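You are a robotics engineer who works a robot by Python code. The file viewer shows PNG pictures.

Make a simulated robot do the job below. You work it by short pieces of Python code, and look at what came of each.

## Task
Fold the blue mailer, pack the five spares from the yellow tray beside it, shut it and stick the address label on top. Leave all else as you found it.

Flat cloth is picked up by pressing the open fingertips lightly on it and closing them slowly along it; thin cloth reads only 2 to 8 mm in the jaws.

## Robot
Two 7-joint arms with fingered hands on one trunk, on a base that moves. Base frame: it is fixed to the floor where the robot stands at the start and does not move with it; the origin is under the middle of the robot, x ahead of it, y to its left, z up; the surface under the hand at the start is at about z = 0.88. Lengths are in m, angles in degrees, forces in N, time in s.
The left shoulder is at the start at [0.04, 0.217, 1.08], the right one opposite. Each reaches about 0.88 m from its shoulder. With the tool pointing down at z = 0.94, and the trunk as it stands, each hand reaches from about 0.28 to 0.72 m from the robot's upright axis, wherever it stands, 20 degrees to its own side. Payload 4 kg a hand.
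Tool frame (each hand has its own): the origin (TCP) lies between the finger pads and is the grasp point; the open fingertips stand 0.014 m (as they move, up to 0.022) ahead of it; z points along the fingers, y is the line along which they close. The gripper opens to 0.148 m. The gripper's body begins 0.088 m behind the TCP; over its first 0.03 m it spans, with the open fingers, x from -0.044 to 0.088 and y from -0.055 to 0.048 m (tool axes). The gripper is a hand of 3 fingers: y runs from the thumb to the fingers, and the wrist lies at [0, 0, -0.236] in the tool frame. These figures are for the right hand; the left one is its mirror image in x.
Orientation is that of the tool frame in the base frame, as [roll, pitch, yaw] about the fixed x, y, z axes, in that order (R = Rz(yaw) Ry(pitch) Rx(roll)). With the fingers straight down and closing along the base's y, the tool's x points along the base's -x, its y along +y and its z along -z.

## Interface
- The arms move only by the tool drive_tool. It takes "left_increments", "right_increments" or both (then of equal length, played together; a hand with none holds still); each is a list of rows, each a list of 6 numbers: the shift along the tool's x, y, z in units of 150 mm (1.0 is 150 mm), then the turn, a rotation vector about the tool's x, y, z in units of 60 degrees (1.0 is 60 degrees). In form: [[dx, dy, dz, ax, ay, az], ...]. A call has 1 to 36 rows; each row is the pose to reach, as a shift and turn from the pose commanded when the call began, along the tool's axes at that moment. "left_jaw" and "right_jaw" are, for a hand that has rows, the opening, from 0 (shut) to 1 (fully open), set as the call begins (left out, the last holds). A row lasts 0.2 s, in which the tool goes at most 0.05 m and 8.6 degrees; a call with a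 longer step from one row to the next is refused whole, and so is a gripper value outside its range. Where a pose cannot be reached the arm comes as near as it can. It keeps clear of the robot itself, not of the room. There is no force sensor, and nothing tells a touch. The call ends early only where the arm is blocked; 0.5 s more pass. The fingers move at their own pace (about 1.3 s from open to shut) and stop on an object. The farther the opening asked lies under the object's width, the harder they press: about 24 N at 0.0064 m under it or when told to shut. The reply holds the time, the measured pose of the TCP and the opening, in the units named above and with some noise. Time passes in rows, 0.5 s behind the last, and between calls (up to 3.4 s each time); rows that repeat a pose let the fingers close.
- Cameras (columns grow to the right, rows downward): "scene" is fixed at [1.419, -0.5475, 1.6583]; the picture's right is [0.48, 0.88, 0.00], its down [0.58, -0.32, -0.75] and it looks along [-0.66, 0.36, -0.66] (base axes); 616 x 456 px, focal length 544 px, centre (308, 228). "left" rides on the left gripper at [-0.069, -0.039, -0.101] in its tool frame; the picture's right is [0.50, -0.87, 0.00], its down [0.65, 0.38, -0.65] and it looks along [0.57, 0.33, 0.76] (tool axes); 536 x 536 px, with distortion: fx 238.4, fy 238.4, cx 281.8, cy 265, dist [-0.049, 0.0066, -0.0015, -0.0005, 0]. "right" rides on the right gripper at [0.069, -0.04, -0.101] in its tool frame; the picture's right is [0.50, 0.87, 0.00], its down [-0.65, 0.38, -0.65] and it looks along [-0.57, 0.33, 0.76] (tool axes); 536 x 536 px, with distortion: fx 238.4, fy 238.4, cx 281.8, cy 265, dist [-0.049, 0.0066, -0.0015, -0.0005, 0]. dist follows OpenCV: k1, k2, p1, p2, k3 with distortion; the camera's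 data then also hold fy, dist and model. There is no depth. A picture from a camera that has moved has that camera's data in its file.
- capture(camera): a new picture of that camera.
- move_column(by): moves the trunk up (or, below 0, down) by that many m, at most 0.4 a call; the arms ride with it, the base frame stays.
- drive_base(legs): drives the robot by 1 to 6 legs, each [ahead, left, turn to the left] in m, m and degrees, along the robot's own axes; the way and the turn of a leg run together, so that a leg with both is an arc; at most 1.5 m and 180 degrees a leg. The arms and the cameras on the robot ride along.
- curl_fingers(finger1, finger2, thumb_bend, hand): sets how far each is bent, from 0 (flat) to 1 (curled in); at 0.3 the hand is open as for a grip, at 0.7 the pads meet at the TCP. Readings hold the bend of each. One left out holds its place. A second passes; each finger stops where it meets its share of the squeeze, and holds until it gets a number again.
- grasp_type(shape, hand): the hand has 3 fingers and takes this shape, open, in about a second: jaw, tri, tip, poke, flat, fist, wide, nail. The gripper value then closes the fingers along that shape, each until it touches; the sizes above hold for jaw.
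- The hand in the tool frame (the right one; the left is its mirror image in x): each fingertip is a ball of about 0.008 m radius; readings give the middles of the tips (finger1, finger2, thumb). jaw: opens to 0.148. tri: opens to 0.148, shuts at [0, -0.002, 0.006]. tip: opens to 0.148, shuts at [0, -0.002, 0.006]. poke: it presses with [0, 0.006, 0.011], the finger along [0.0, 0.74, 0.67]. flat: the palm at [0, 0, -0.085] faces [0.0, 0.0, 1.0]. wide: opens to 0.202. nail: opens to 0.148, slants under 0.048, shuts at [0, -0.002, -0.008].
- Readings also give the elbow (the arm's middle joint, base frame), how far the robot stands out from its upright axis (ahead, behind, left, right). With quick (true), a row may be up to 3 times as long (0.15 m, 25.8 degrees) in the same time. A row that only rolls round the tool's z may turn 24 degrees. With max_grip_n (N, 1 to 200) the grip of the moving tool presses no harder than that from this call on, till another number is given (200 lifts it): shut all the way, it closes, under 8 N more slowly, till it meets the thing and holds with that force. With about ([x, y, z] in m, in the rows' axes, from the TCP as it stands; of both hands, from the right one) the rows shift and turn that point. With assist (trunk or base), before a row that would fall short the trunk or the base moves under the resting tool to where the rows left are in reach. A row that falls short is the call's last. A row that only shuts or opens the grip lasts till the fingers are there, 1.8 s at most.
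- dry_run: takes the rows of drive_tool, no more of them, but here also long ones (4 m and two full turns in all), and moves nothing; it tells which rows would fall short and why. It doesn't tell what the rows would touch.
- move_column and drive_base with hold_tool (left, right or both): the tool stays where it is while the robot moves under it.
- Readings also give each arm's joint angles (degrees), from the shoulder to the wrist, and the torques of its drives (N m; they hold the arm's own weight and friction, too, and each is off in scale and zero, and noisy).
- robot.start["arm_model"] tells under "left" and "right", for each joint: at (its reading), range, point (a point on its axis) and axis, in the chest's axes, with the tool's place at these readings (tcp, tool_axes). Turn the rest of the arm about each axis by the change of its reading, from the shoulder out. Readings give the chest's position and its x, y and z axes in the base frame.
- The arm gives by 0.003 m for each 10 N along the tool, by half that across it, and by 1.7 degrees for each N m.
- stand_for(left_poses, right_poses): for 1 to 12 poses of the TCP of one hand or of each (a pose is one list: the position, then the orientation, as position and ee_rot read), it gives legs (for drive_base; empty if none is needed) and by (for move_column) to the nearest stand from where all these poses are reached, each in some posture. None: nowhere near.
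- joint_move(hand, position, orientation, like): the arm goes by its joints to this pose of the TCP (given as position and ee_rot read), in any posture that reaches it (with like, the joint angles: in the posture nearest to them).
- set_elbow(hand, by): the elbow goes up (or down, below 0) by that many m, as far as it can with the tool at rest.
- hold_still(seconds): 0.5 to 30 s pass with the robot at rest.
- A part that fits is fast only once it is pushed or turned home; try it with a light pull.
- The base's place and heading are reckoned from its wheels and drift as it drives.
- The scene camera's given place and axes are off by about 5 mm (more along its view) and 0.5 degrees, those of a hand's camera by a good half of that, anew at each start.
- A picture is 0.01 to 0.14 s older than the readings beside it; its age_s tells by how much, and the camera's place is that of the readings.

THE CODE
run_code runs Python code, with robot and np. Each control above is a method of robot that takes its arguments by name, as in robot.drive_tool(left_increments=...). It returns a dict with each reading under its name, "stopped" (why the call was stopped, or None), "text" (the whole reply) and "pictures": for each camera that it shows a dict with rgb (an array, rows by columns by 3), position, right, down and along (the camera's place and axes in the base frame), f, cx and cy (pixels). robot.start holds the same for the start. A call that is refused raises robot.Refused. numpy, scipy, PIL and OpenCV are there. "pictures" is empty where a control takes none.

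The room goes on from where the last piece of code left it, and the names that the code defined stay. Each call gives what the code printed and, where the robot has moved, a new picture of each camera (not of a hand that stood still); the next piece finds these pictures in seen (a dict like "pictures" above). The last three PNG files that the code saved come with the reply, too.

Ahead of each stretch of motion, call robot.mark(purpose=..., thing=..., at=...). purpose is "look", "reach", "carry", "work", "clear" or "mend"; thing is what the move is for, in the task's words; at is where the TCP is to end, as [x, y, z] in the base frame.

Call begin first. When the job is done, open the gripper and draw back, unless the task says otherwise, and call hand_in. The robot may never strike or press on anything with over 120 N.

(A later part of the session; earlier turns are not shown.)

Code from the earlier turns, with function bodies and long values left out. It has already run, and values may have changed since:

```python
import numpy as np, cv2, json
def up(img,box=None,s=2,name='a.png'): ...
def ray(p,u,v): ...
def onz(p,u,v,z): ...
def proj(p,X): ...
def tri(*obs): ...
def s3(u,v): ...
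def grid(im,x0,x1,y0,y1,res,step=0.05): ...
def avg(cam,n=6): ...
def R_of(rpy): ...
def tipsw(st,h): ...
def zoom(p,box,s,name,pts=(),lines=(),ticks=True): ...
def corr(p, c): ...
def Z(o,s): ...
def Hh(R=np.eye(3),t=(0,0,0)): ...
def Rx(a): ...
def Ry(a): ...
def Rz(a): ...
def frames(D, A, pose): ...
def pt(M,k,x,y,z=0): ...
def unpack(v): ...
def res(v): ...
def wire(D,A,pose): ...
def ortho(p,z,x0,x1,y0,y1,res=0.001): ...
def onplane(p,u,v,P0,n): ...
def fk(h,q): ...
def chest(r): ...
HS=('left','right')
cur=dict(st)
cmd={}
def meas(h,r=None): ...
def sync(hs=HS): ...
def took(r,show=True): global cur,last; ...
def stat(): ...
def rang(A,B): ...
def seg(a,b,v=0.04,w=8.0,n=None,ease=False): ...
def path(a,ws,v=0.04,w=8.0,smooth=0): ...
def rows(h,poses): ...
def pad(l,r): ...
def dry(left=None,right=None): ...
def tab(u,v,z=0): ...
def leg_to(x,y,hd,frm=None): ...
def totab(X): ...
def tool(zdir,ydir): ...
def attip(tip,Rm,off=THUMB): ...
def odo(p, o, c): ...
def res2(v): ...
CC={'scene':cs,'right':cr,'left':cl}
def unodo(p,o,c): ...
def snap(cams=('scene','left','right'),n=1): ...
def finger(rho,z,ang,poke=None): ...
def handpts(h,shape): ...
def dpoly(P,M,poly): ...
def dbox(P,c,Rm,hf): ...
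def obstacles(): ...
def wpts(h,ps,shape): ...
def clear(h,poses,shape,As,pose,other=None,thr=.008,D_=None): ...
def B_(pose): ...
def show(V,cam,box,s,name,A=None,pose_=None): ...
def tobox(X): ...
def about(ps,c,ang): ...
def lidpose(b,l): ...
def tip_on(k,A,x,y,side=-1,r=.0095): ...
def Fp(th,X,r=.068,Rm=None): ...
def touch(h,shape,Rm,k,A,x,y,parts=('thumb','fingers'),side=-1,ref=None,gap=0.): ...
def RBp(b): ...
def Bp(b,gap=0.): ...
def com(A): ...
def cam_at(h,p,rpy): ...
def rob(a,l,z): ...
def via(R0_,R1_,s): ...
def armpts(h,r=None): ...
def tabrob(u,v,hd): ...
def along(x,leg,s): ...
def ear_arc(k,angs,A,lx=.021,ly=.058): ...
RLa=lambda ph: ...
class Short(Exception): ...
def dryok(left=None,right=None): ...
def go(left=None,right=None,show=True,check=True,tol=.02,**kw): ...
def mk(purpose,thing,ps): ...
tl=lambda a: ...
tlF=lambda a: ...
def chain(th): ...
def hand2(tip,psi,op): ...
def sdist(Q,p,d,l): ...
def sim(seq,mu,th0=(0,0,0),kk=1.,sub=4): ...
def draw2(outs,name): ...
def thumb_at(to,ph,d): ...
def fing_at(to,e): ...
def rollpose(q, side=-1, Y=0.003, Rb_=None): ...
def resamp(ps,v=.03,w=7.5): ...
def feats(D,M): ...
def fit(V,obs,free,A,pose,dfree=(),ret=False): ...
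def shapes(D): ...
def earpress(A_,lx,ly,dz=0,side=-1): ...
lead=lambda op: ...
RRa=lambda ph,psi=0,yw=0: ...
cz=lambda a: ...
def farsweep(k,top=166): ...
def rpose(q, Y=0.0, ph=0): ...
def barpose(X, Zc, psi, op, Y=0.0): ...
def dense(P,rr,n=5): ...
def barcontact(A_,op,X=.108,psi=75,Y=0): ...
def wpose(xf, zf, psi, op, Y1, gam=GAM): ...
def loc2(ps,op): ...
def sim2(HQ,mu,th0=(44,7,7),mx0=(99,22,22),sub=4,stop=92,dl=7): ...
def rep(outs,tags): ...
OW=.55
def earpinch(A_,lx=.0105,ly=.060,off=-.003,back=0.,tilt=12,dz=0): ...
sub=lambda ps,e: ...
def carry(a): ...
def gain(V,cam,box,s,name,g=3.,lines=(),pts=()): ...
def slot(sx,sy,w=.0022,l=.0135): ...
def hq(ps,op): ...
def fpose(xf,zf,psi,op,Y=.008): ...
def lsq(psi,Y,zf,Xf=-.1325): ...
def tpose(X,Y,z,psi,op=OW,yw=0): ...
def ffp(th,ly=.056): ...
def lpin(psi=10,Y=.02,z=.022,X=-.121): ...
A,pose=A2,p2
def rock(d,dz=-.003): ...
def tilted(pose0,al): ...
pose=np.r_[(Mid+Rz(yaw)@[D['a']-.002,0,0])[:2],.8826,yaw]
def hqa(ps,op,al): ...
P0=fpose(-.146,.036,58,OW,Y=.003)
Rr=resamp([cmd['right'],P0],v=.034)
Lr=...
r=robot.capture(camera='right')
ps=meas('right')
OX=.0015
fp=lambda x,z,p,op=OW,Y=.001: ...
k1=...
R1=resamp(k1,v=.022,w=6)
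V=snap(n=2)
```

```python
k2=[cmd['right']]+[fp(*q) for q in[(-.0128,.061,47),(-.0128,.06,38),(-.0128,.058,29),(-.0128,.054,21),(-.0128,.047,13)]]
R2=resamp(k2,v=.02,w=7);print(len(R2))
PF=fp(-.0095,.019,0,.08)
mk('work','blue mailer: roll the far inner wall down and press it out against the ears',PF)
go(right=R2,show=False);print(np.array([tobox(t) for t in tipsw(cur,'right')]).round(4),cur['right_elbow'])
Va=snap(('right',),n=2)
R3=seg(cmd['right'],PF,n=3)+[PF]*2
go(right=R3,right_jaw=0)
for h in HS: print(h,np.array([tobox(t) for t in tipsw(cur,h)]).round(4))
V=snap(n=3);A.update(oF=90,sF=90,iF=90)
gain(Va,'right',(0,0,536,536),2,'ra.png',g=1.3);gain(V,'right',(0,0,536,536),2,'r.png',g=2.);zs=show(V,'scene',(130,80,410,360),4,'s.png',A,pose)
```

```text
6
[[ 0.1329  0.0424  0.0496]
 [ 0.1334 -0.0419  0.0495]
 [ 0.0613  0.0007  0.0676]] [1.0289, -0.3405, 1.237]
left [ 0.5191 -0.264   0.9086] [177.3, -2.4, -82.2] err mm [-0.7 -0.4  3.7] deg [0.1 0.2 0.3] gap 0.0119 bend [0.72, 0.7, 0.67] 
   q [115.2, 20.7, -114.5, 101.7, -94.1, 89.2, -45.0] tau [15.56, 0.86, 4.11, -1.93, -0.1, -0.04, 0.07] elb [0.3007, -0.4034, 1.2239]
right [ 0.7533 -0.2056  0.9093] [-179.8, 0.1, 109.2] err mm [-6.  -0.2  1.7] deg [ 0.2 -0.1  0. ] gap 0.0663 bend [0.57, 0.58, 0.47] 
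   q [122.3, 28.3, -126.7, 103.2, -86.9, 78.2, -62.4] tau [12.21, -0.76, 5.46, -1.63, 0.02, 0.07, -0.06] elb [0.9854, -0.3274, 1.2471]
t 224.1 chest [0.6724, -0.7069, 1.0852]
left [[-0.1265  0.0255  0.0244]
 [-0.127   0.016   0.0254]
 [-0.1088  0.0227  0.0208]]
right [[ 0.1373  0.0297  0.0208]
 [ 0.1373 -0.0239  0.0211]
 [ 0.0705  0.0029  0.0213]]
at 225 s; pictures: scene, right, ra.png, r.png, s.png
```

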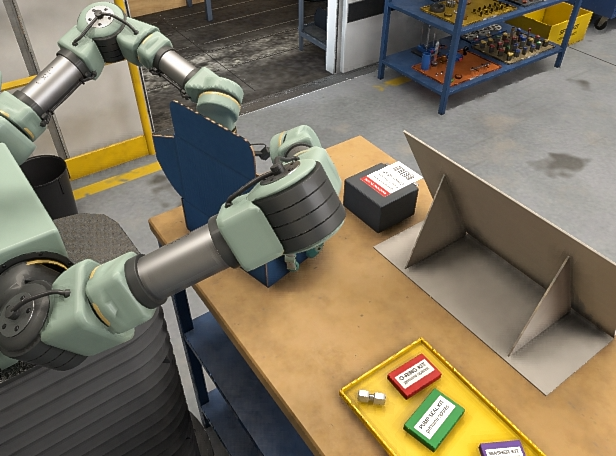

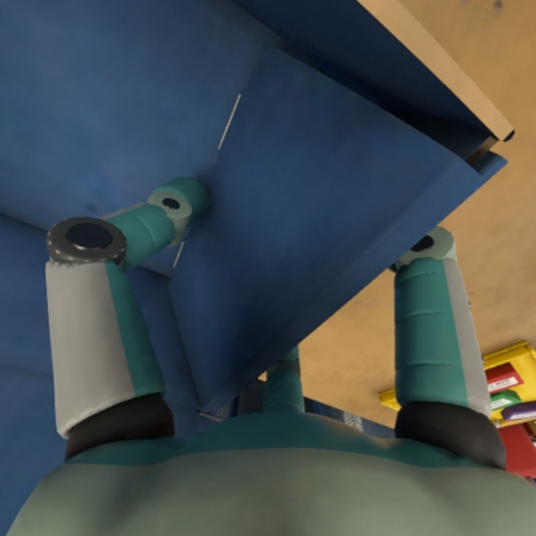

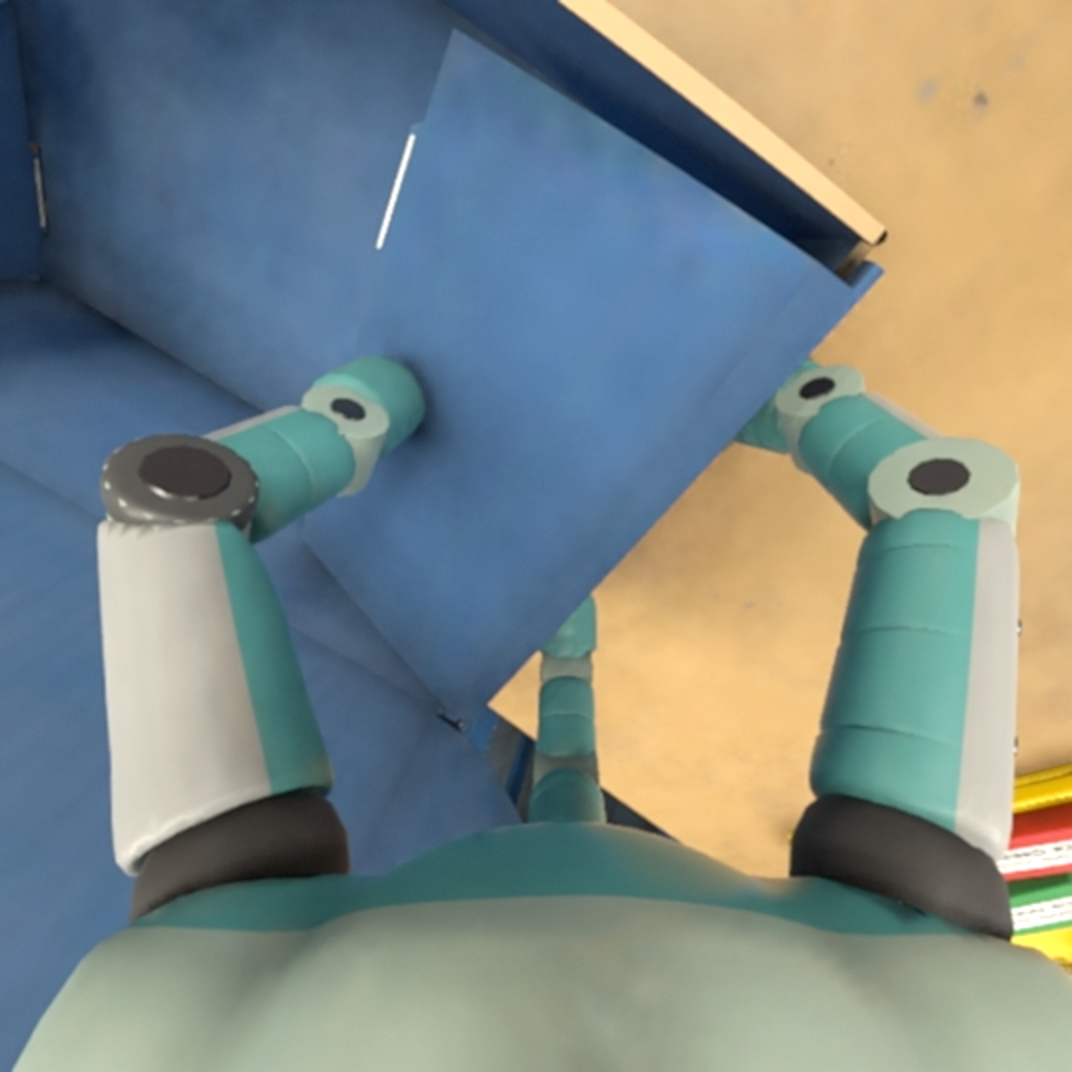

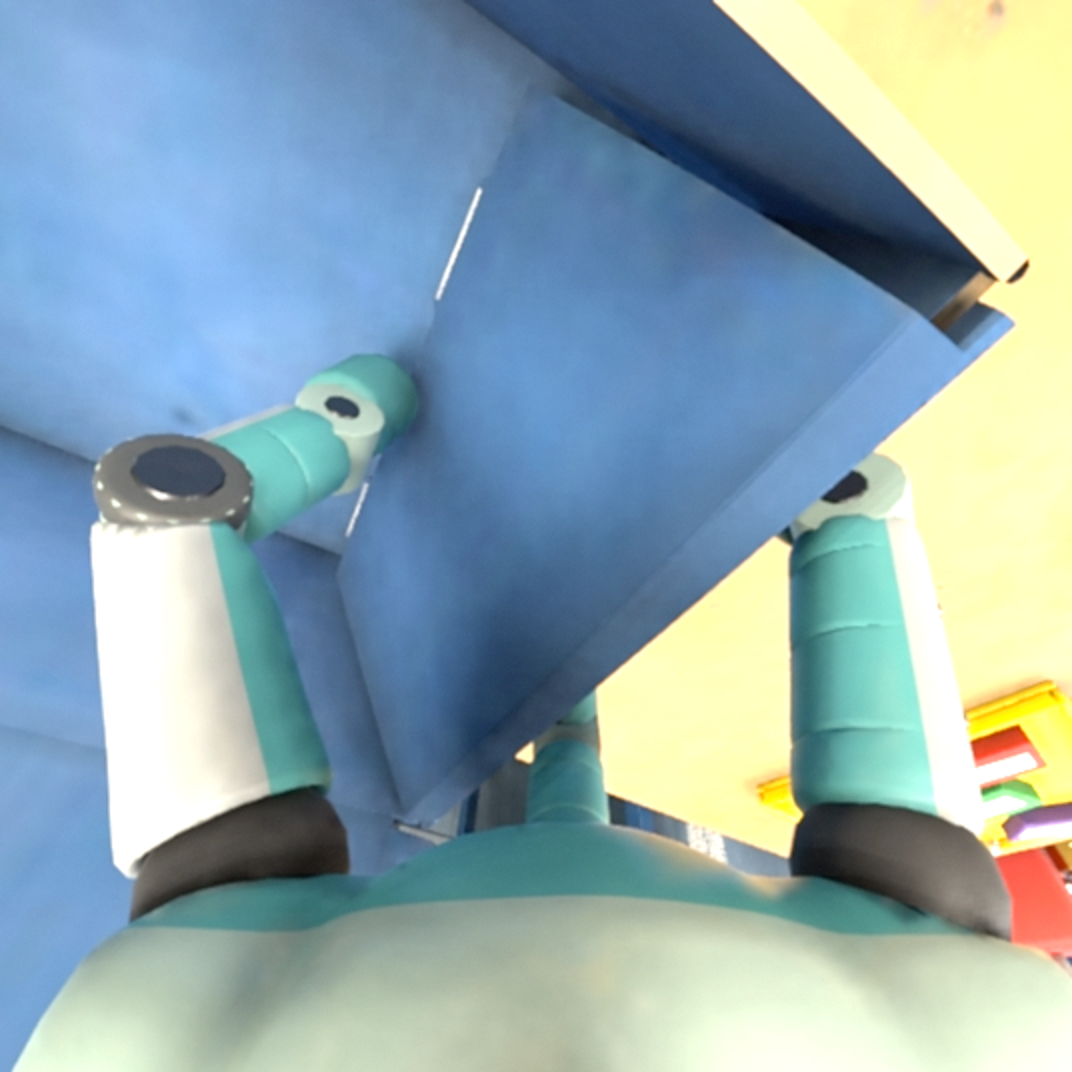

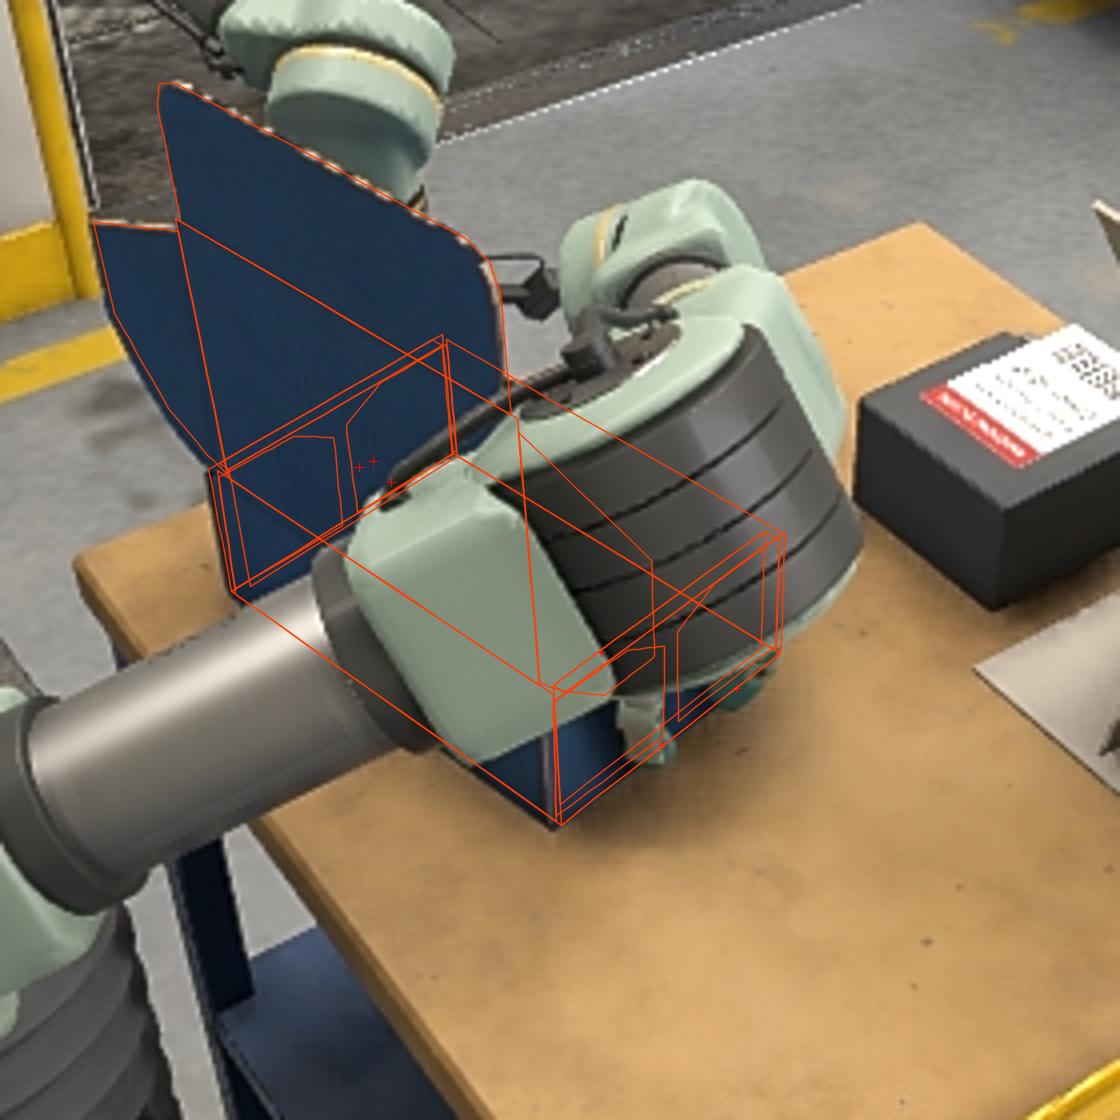

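```python
took(robot.hold_still(seconds=1.5))
print(np.array([tobox(t) for t in tipsw(cur,'right')]).round(4))
V=snap(('right',),n=3);gain(V,'right',(0,0,536,536),2,'r.png',g=2.)
```

```text
left [ 0.519  -0.2639  0.9086] [177.2, -2.4, -82.2] err mm [-0.8 -0.3  3.7] deg [0.  0.2 0.3] gap 0.0113 bend [0.72, 0.7, 0.67] 
   q [115.2, 20.8, -114.5, 101.8, -94.1, 89.3, -45.0] tau [15.39, 0.43, 4.92, -2.51, -0.03, -0.35, 0.01] elb [0.3024, -0.4001, 1.2239]
right [ 0.7551 -0.2053  0.9083] [-179.9, 0.1, 109.2] err mm [-4.2  0.1  0.7] deg [ 0.1 -0.1  0. ] gap 0.0493 bend [0.65, 0.62, 0.47] 
   q [122.3, 28.4, -126.7, 103.2, -87.0, 78.2, -62.5] tau [12.0, -1.77, 6.69, -0.8, 0.62, -0.09, 0.0] elb [0.9854, -0.3274, 1.2471]
t 226.1 chest [0.6727, -0.7066, 1.0852]
[[ 0.1328  0.0138  0.0175]
 [ 0.1341 -0.0181  0.0192]
 [ 0.0719  0.0023  0.0194]]
at 226 s; pictures: scene, right, r.png
```

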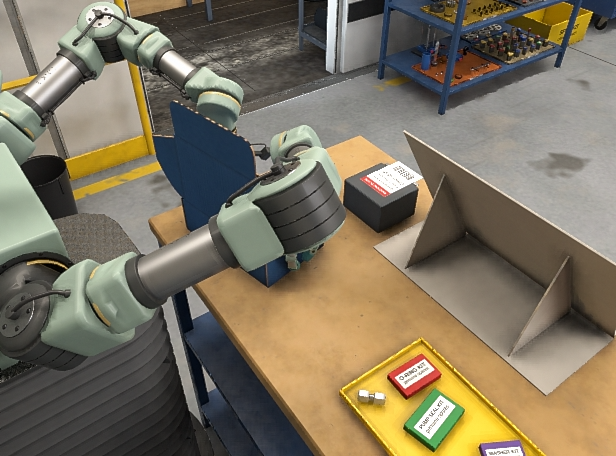

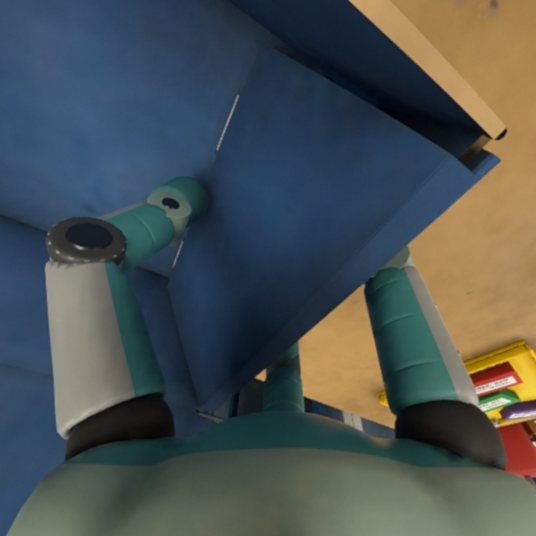

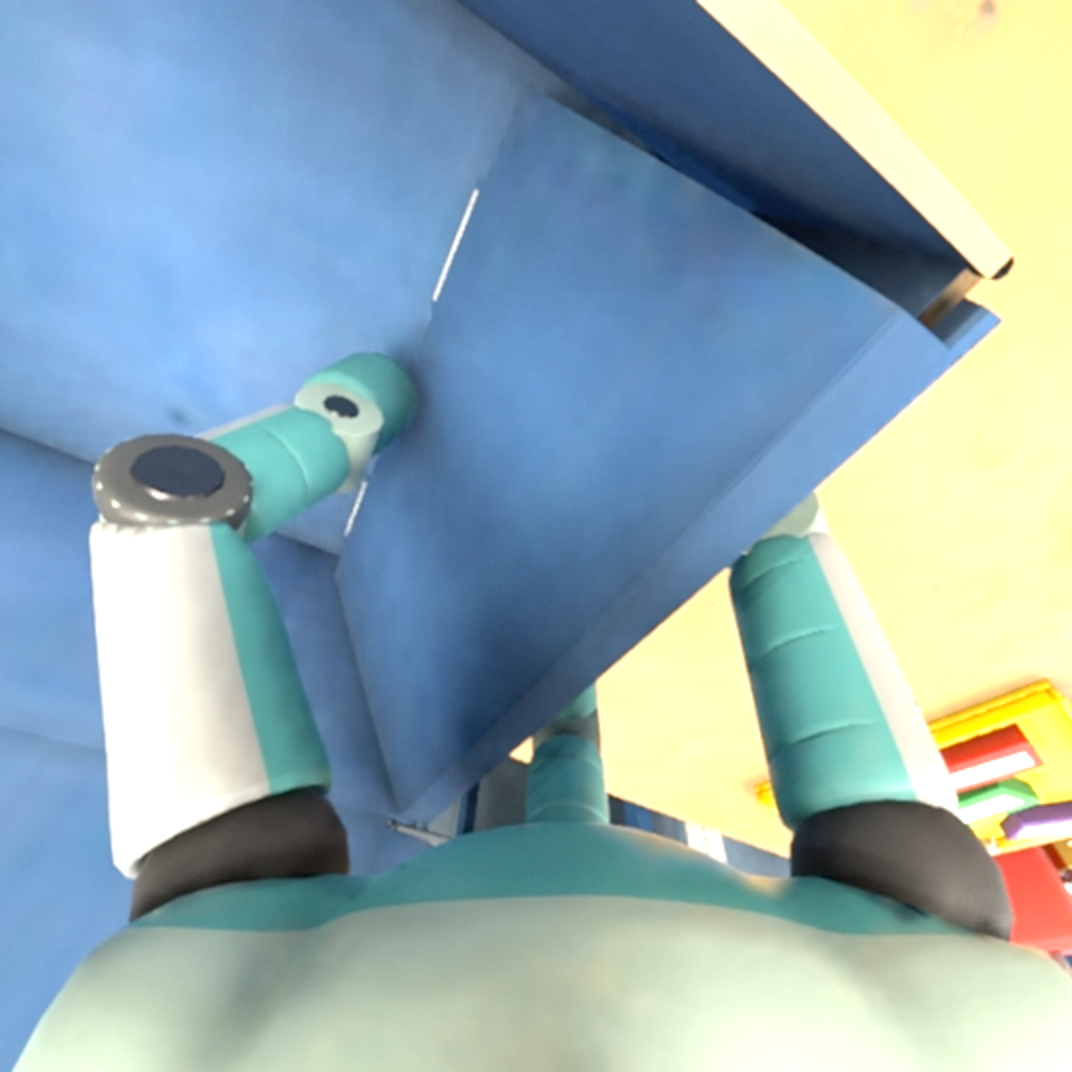

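```python
for i in range(4):
    took(robot.curl_fingers(thumb_bend=.9,hand='right'),False)
    T_=np.array([tobox(t) for t in tipsw(cur,'right')]).round(4);print(cur['time_s'],cur['right_bend'],T_.tolist(),tobox(meas('right')[0]).round(4))
    globals()['Vc%d'%i]=snap(('right',),n=2)
    if T_[2,0]>.104: break
V=snap(('right',),n=3);gain(V,'right',(0,0,536,536),2,'r.png',g=2.)
```

```text
227.0 [0.68, 0.66, 0.55] [[0.1327, 0.011, 0.0179], [0.1325, -0.0128, 0.0193], [0.0853, 0.0022, 0.0162]] [0.1249 0.0024 0.0245]
228.0 [0.68, 0.65, 0.61] [[0.1308, 0.0103, 0.0187], [0.1316, -0.013, 0.0202], [0.0886, 0.0009, 0.0154]] [0.123  0.0016 0.0253]
229.4 [0.67, 0.65, 0.63] [[0.1327, 0.0088, 0.0192], [0.1324, -0.0148, 0.0213], [0.0922, 0.0023, 0.0158]] [0.1224 0.0016 0.0263]
230.6 [0.68, 0.66, 0.67] [[0.1338, 0.0103, 0.0175], [0.1329, -0.0127, 0.0202], [0.1062, 0.0026, 0.0142]] [0.1252 0.0024 0.0234]
at 231 s; pictures: scene, right, r.png
```

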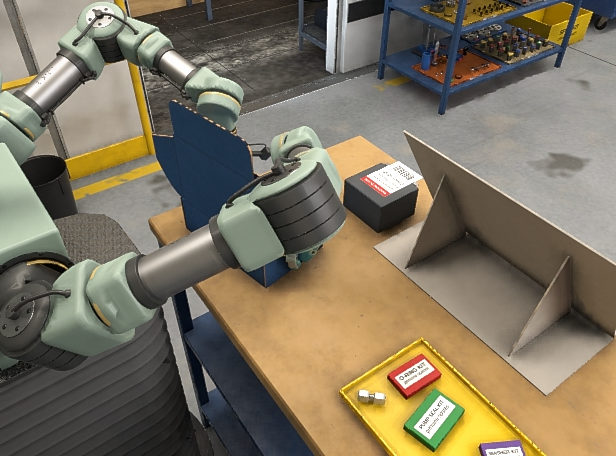

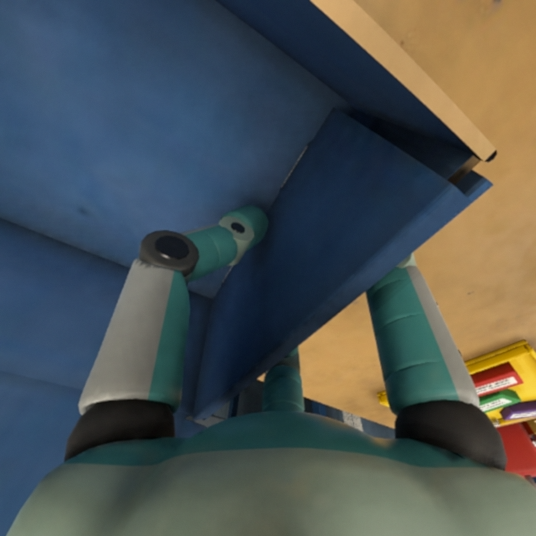

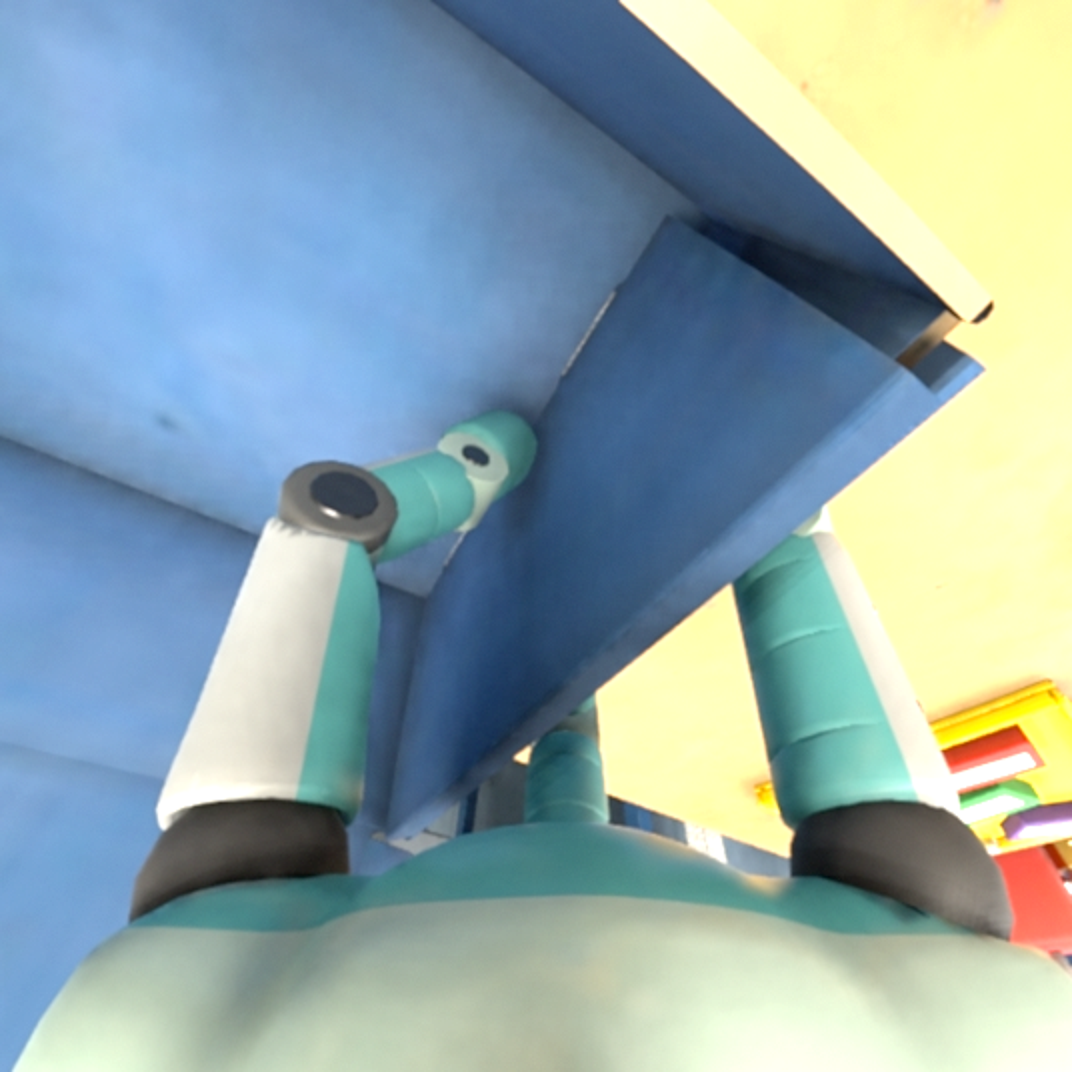

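```python
V=snap(('right',),n=8)
gain(V,'right',(250,95,360,215),9,'r.png',g=3.,lines=[slot(1,1)])
gain(V,'right',(250,95,360,215),9,'r2.png',g=3.)
gain(Vc2,'right',(220,75,330,195),9,'r3.png',g=3.)
stat()
```

```text
left [ 0.5183 -0.2637  0.9084] [177.2, -2.3, -82.2] err mm [-1.5 -0.1  3.5] deg [0.  0.1 0.3] gap 0.0112 bend [0.72, 0.7, 0.67] 
   q [115.2, 20.8, -114.6, 101.8, -94.1, 89.3, -45.1] tau [15.09, 0.18, 4.57, -1.97, -0.14, -0.54, 0.05] elb [0.3007, -0.4023, 1.2225]
right [ 0.7566 -0.2048  0.906 ] [-179.9, 0.2, 109.2] err mm [-2.7  0.6 -1.6] deg [ 0.1 -0.2  0. ] gap 0.0135 bend [0.68, 0.66, 0.67] 
   q [122.2, 28.4, -126.9, 103.2, -87.1, 78.2, -62.5] tau [13.35, -2.18, 7.37, -1.37, 0.42, -0.45, 0.03] elb [0.9885, -0.3281, 1.245]
t 230.6 chest [0.6728, -0.7069, 1.0844]
at 231 s; pictures: r.png, r2.png, r3.png
```

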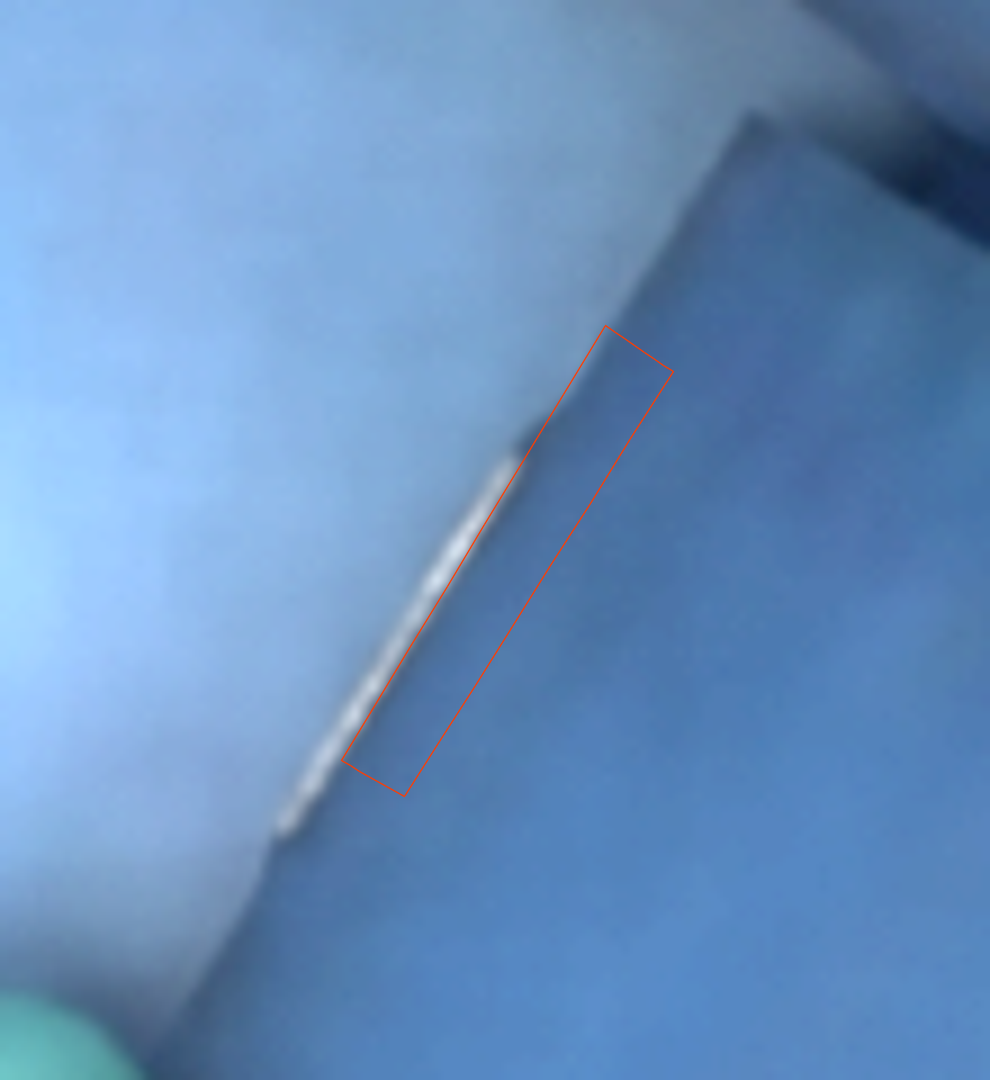

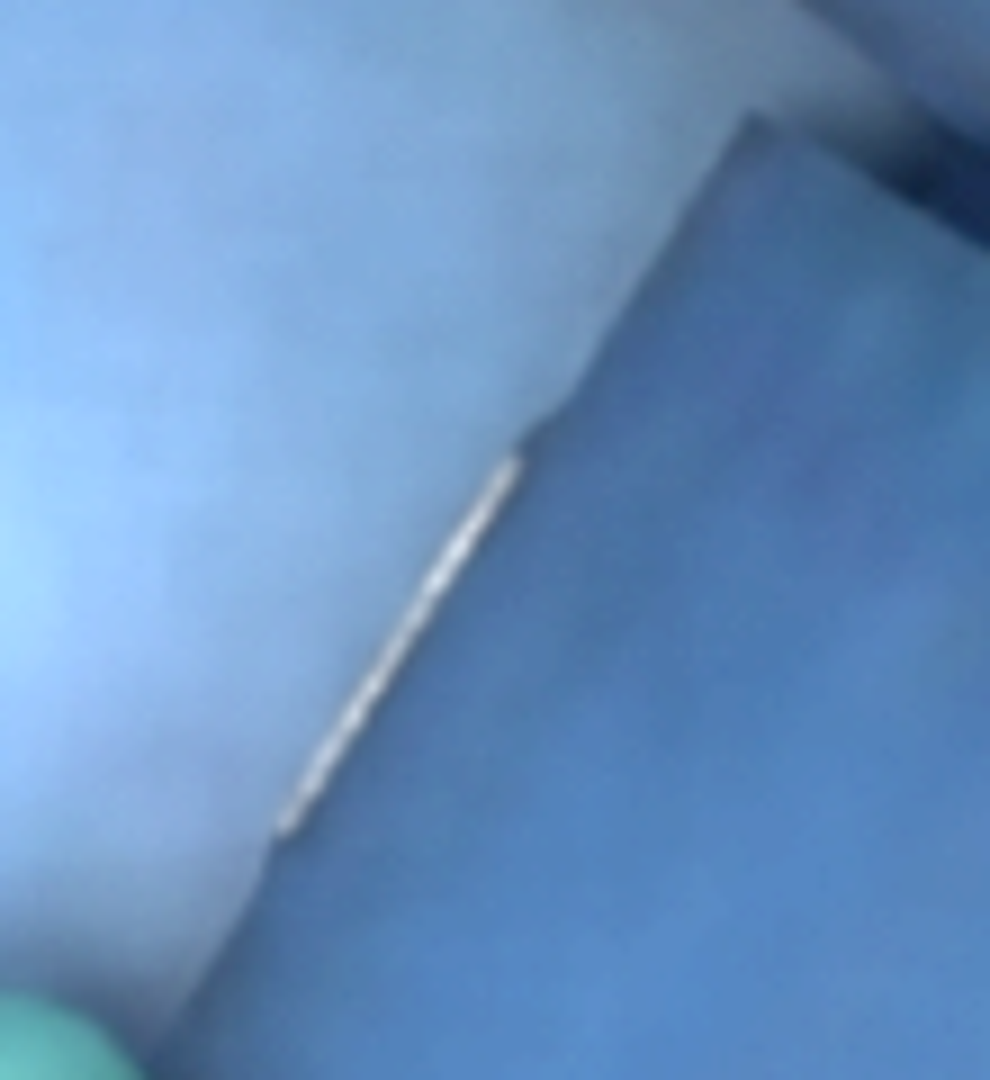

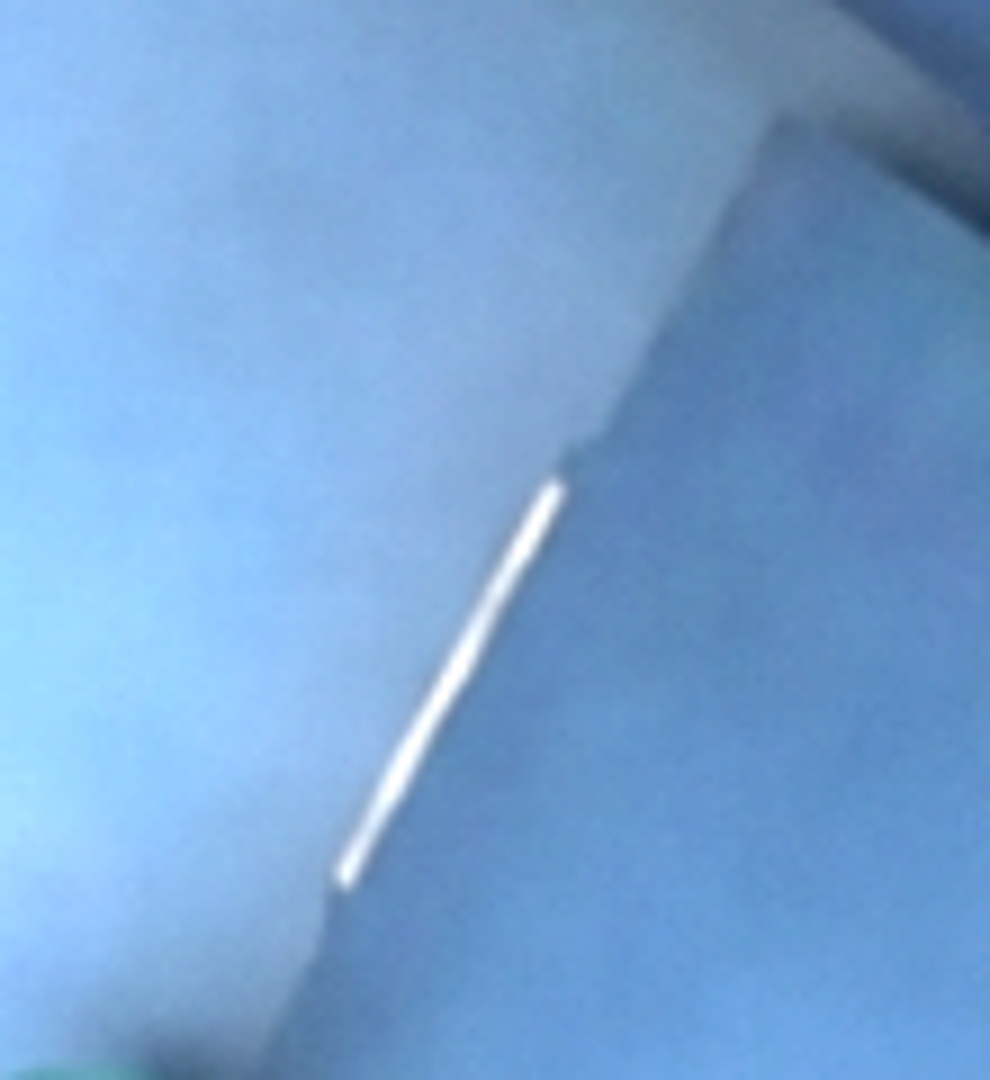

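```python
took(robot.curl_fingers(thumb_bend=.9,hand='right'),False)
print(cur['time_s'],cur['right_bend'],np.array([tobox(t) for t in tipsw(cur,'right')]).round(4).tolist(),tobox(meas('right')[0]).round(4),cur['right_finger_gap'])
Vd=V;V=snap(('right',),n=8)
gain(V,'right',(250,95,360,215),9,'r2.png',g=3.)
gain(V,'right',(180,230,290,330),9,'r3.png',g=3.)
```

```text
231.7 [0.69, 0.66, 0.68] [[0.1336, 0.0103, 0.0176], [0.1327, -0.0127, 0.0203], [0.1131, 0.0027, 0.0174]] [0.125  0.0024 0.0235] 0.0062
at 232 s; pictures: scene, right, r2.png, r3.png
```

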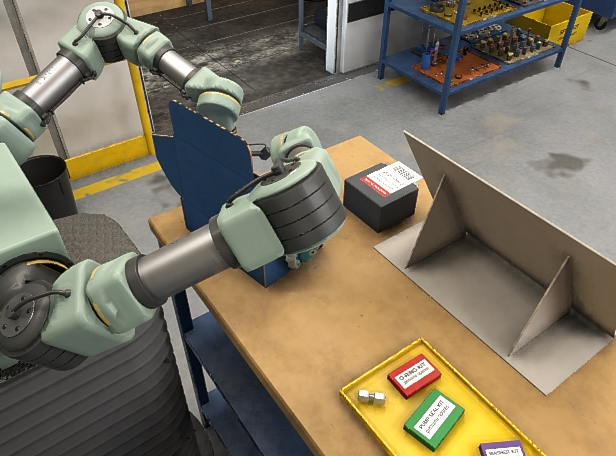

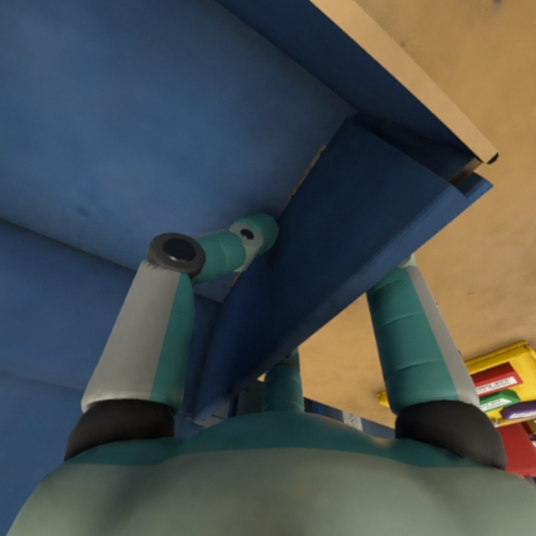

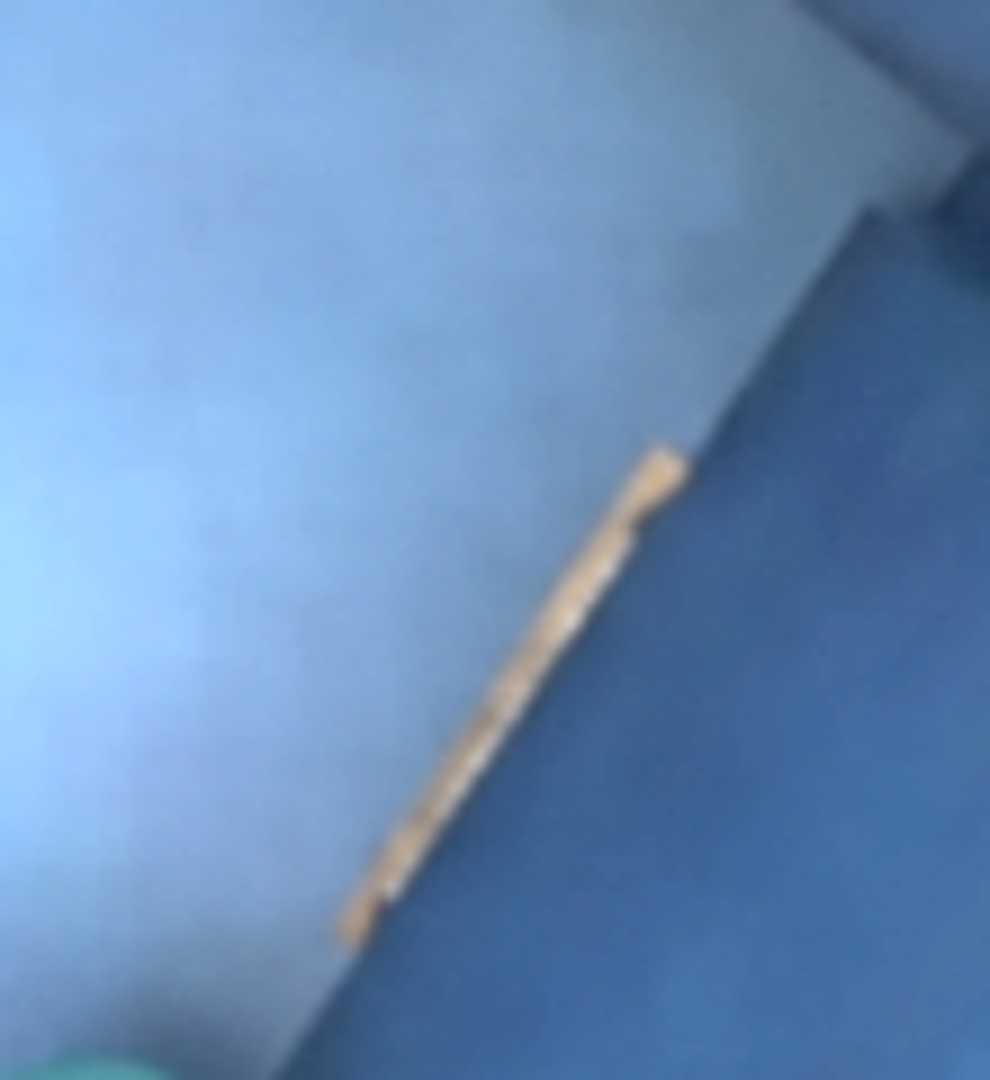

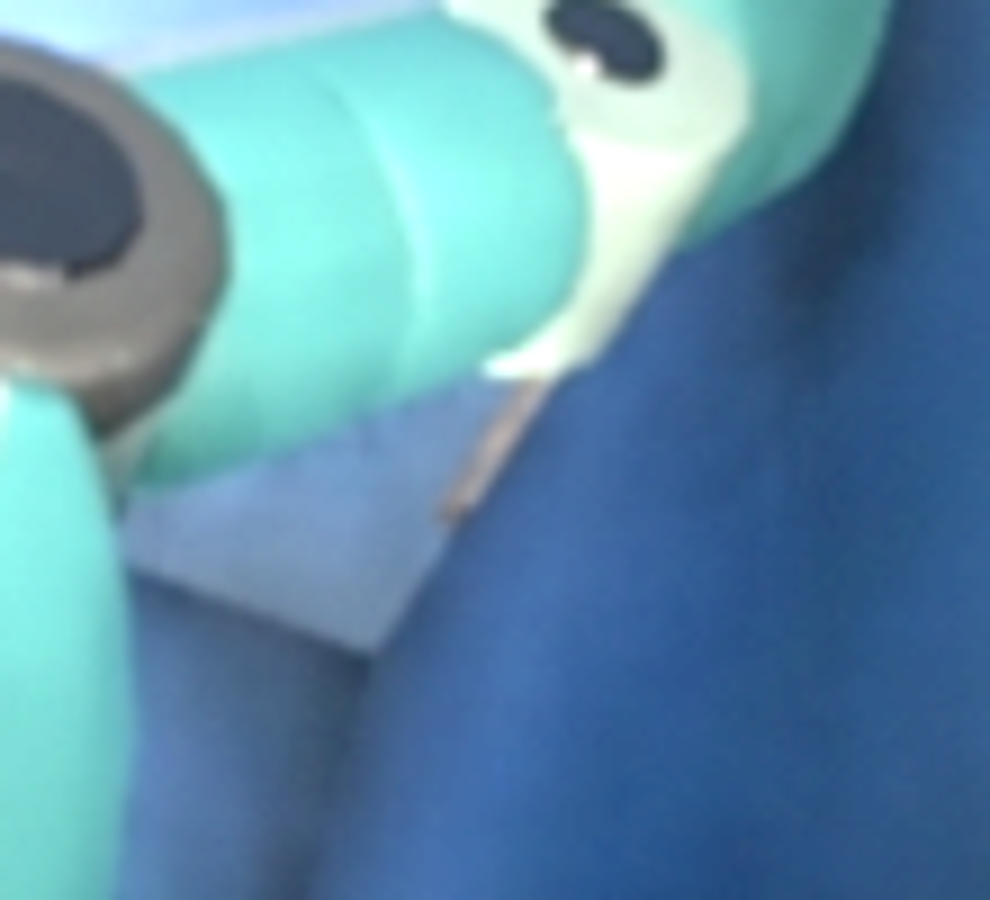

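```python
q0=cmd['right'];q1=(q0[0]+[0,0,-.013],q0[1])
mk('work','blue mailer: press the far inner wall down into its slots',q1)
go(right=seg(q0,q1,v=.005))
print(np.array([tobox(t) for t in tipsw(cur,'right')]).round(4).tolist())
Ve=V;V=snap(('right',),n=8)
gain(V,'right',(250,95,360,215),9,'r2.png',g=3.)
gain(V,'right',(400,110,520,230),8,'r3.png',g=1.5)
gain(Ve,'right',(400,110,520,230),8,'r4.png',g=1.5)
```

```text
left [ 0.5183 -0.2638  0.9085] [177.2, -2.2, -82.2] err mm [-1.5 -0.2  3.6] deg [ 0.  -0.   0.3] gap 0.0111 bend [0.72, 0.7, 0.67] 
   q [115.1, 20.7, -114.6, 101.5, -94.2, 89.2, -45.2] tau [14.74, 0.13, 4.2, -1.25, 0.39, 0.0, 0.09] elb [0.3013, -0.3963, 1.2259]
right [ 0.7551 -0.2055  0.9025] [-179.9, -0.1, 109.3] err mm [-4.2 -0.1  7.9] deg [ 0.1  0.1 -0.1] gap 0.0055 bend [0.69, 0.66, 0.68] 
   q [121.6, 28.4, -126.9, 103.2, -87.7, 77.5, -62.0] tau [7.32, -2.95, 2.94, -0.25, 0.26, -1.38, 0.09] elb [0.988, -0.3251, 1.2447]
t 232.7 chest [0.6724, -0.7083, 1.0851]
[[0.1315, 0.009, 0.0159], [0.1313, -0.0128, 0.0167], [0.1123, 0.0027, 0.0142]]
at 233 s; pictures: scene, right, r2.png, r3.png, r4.png
```

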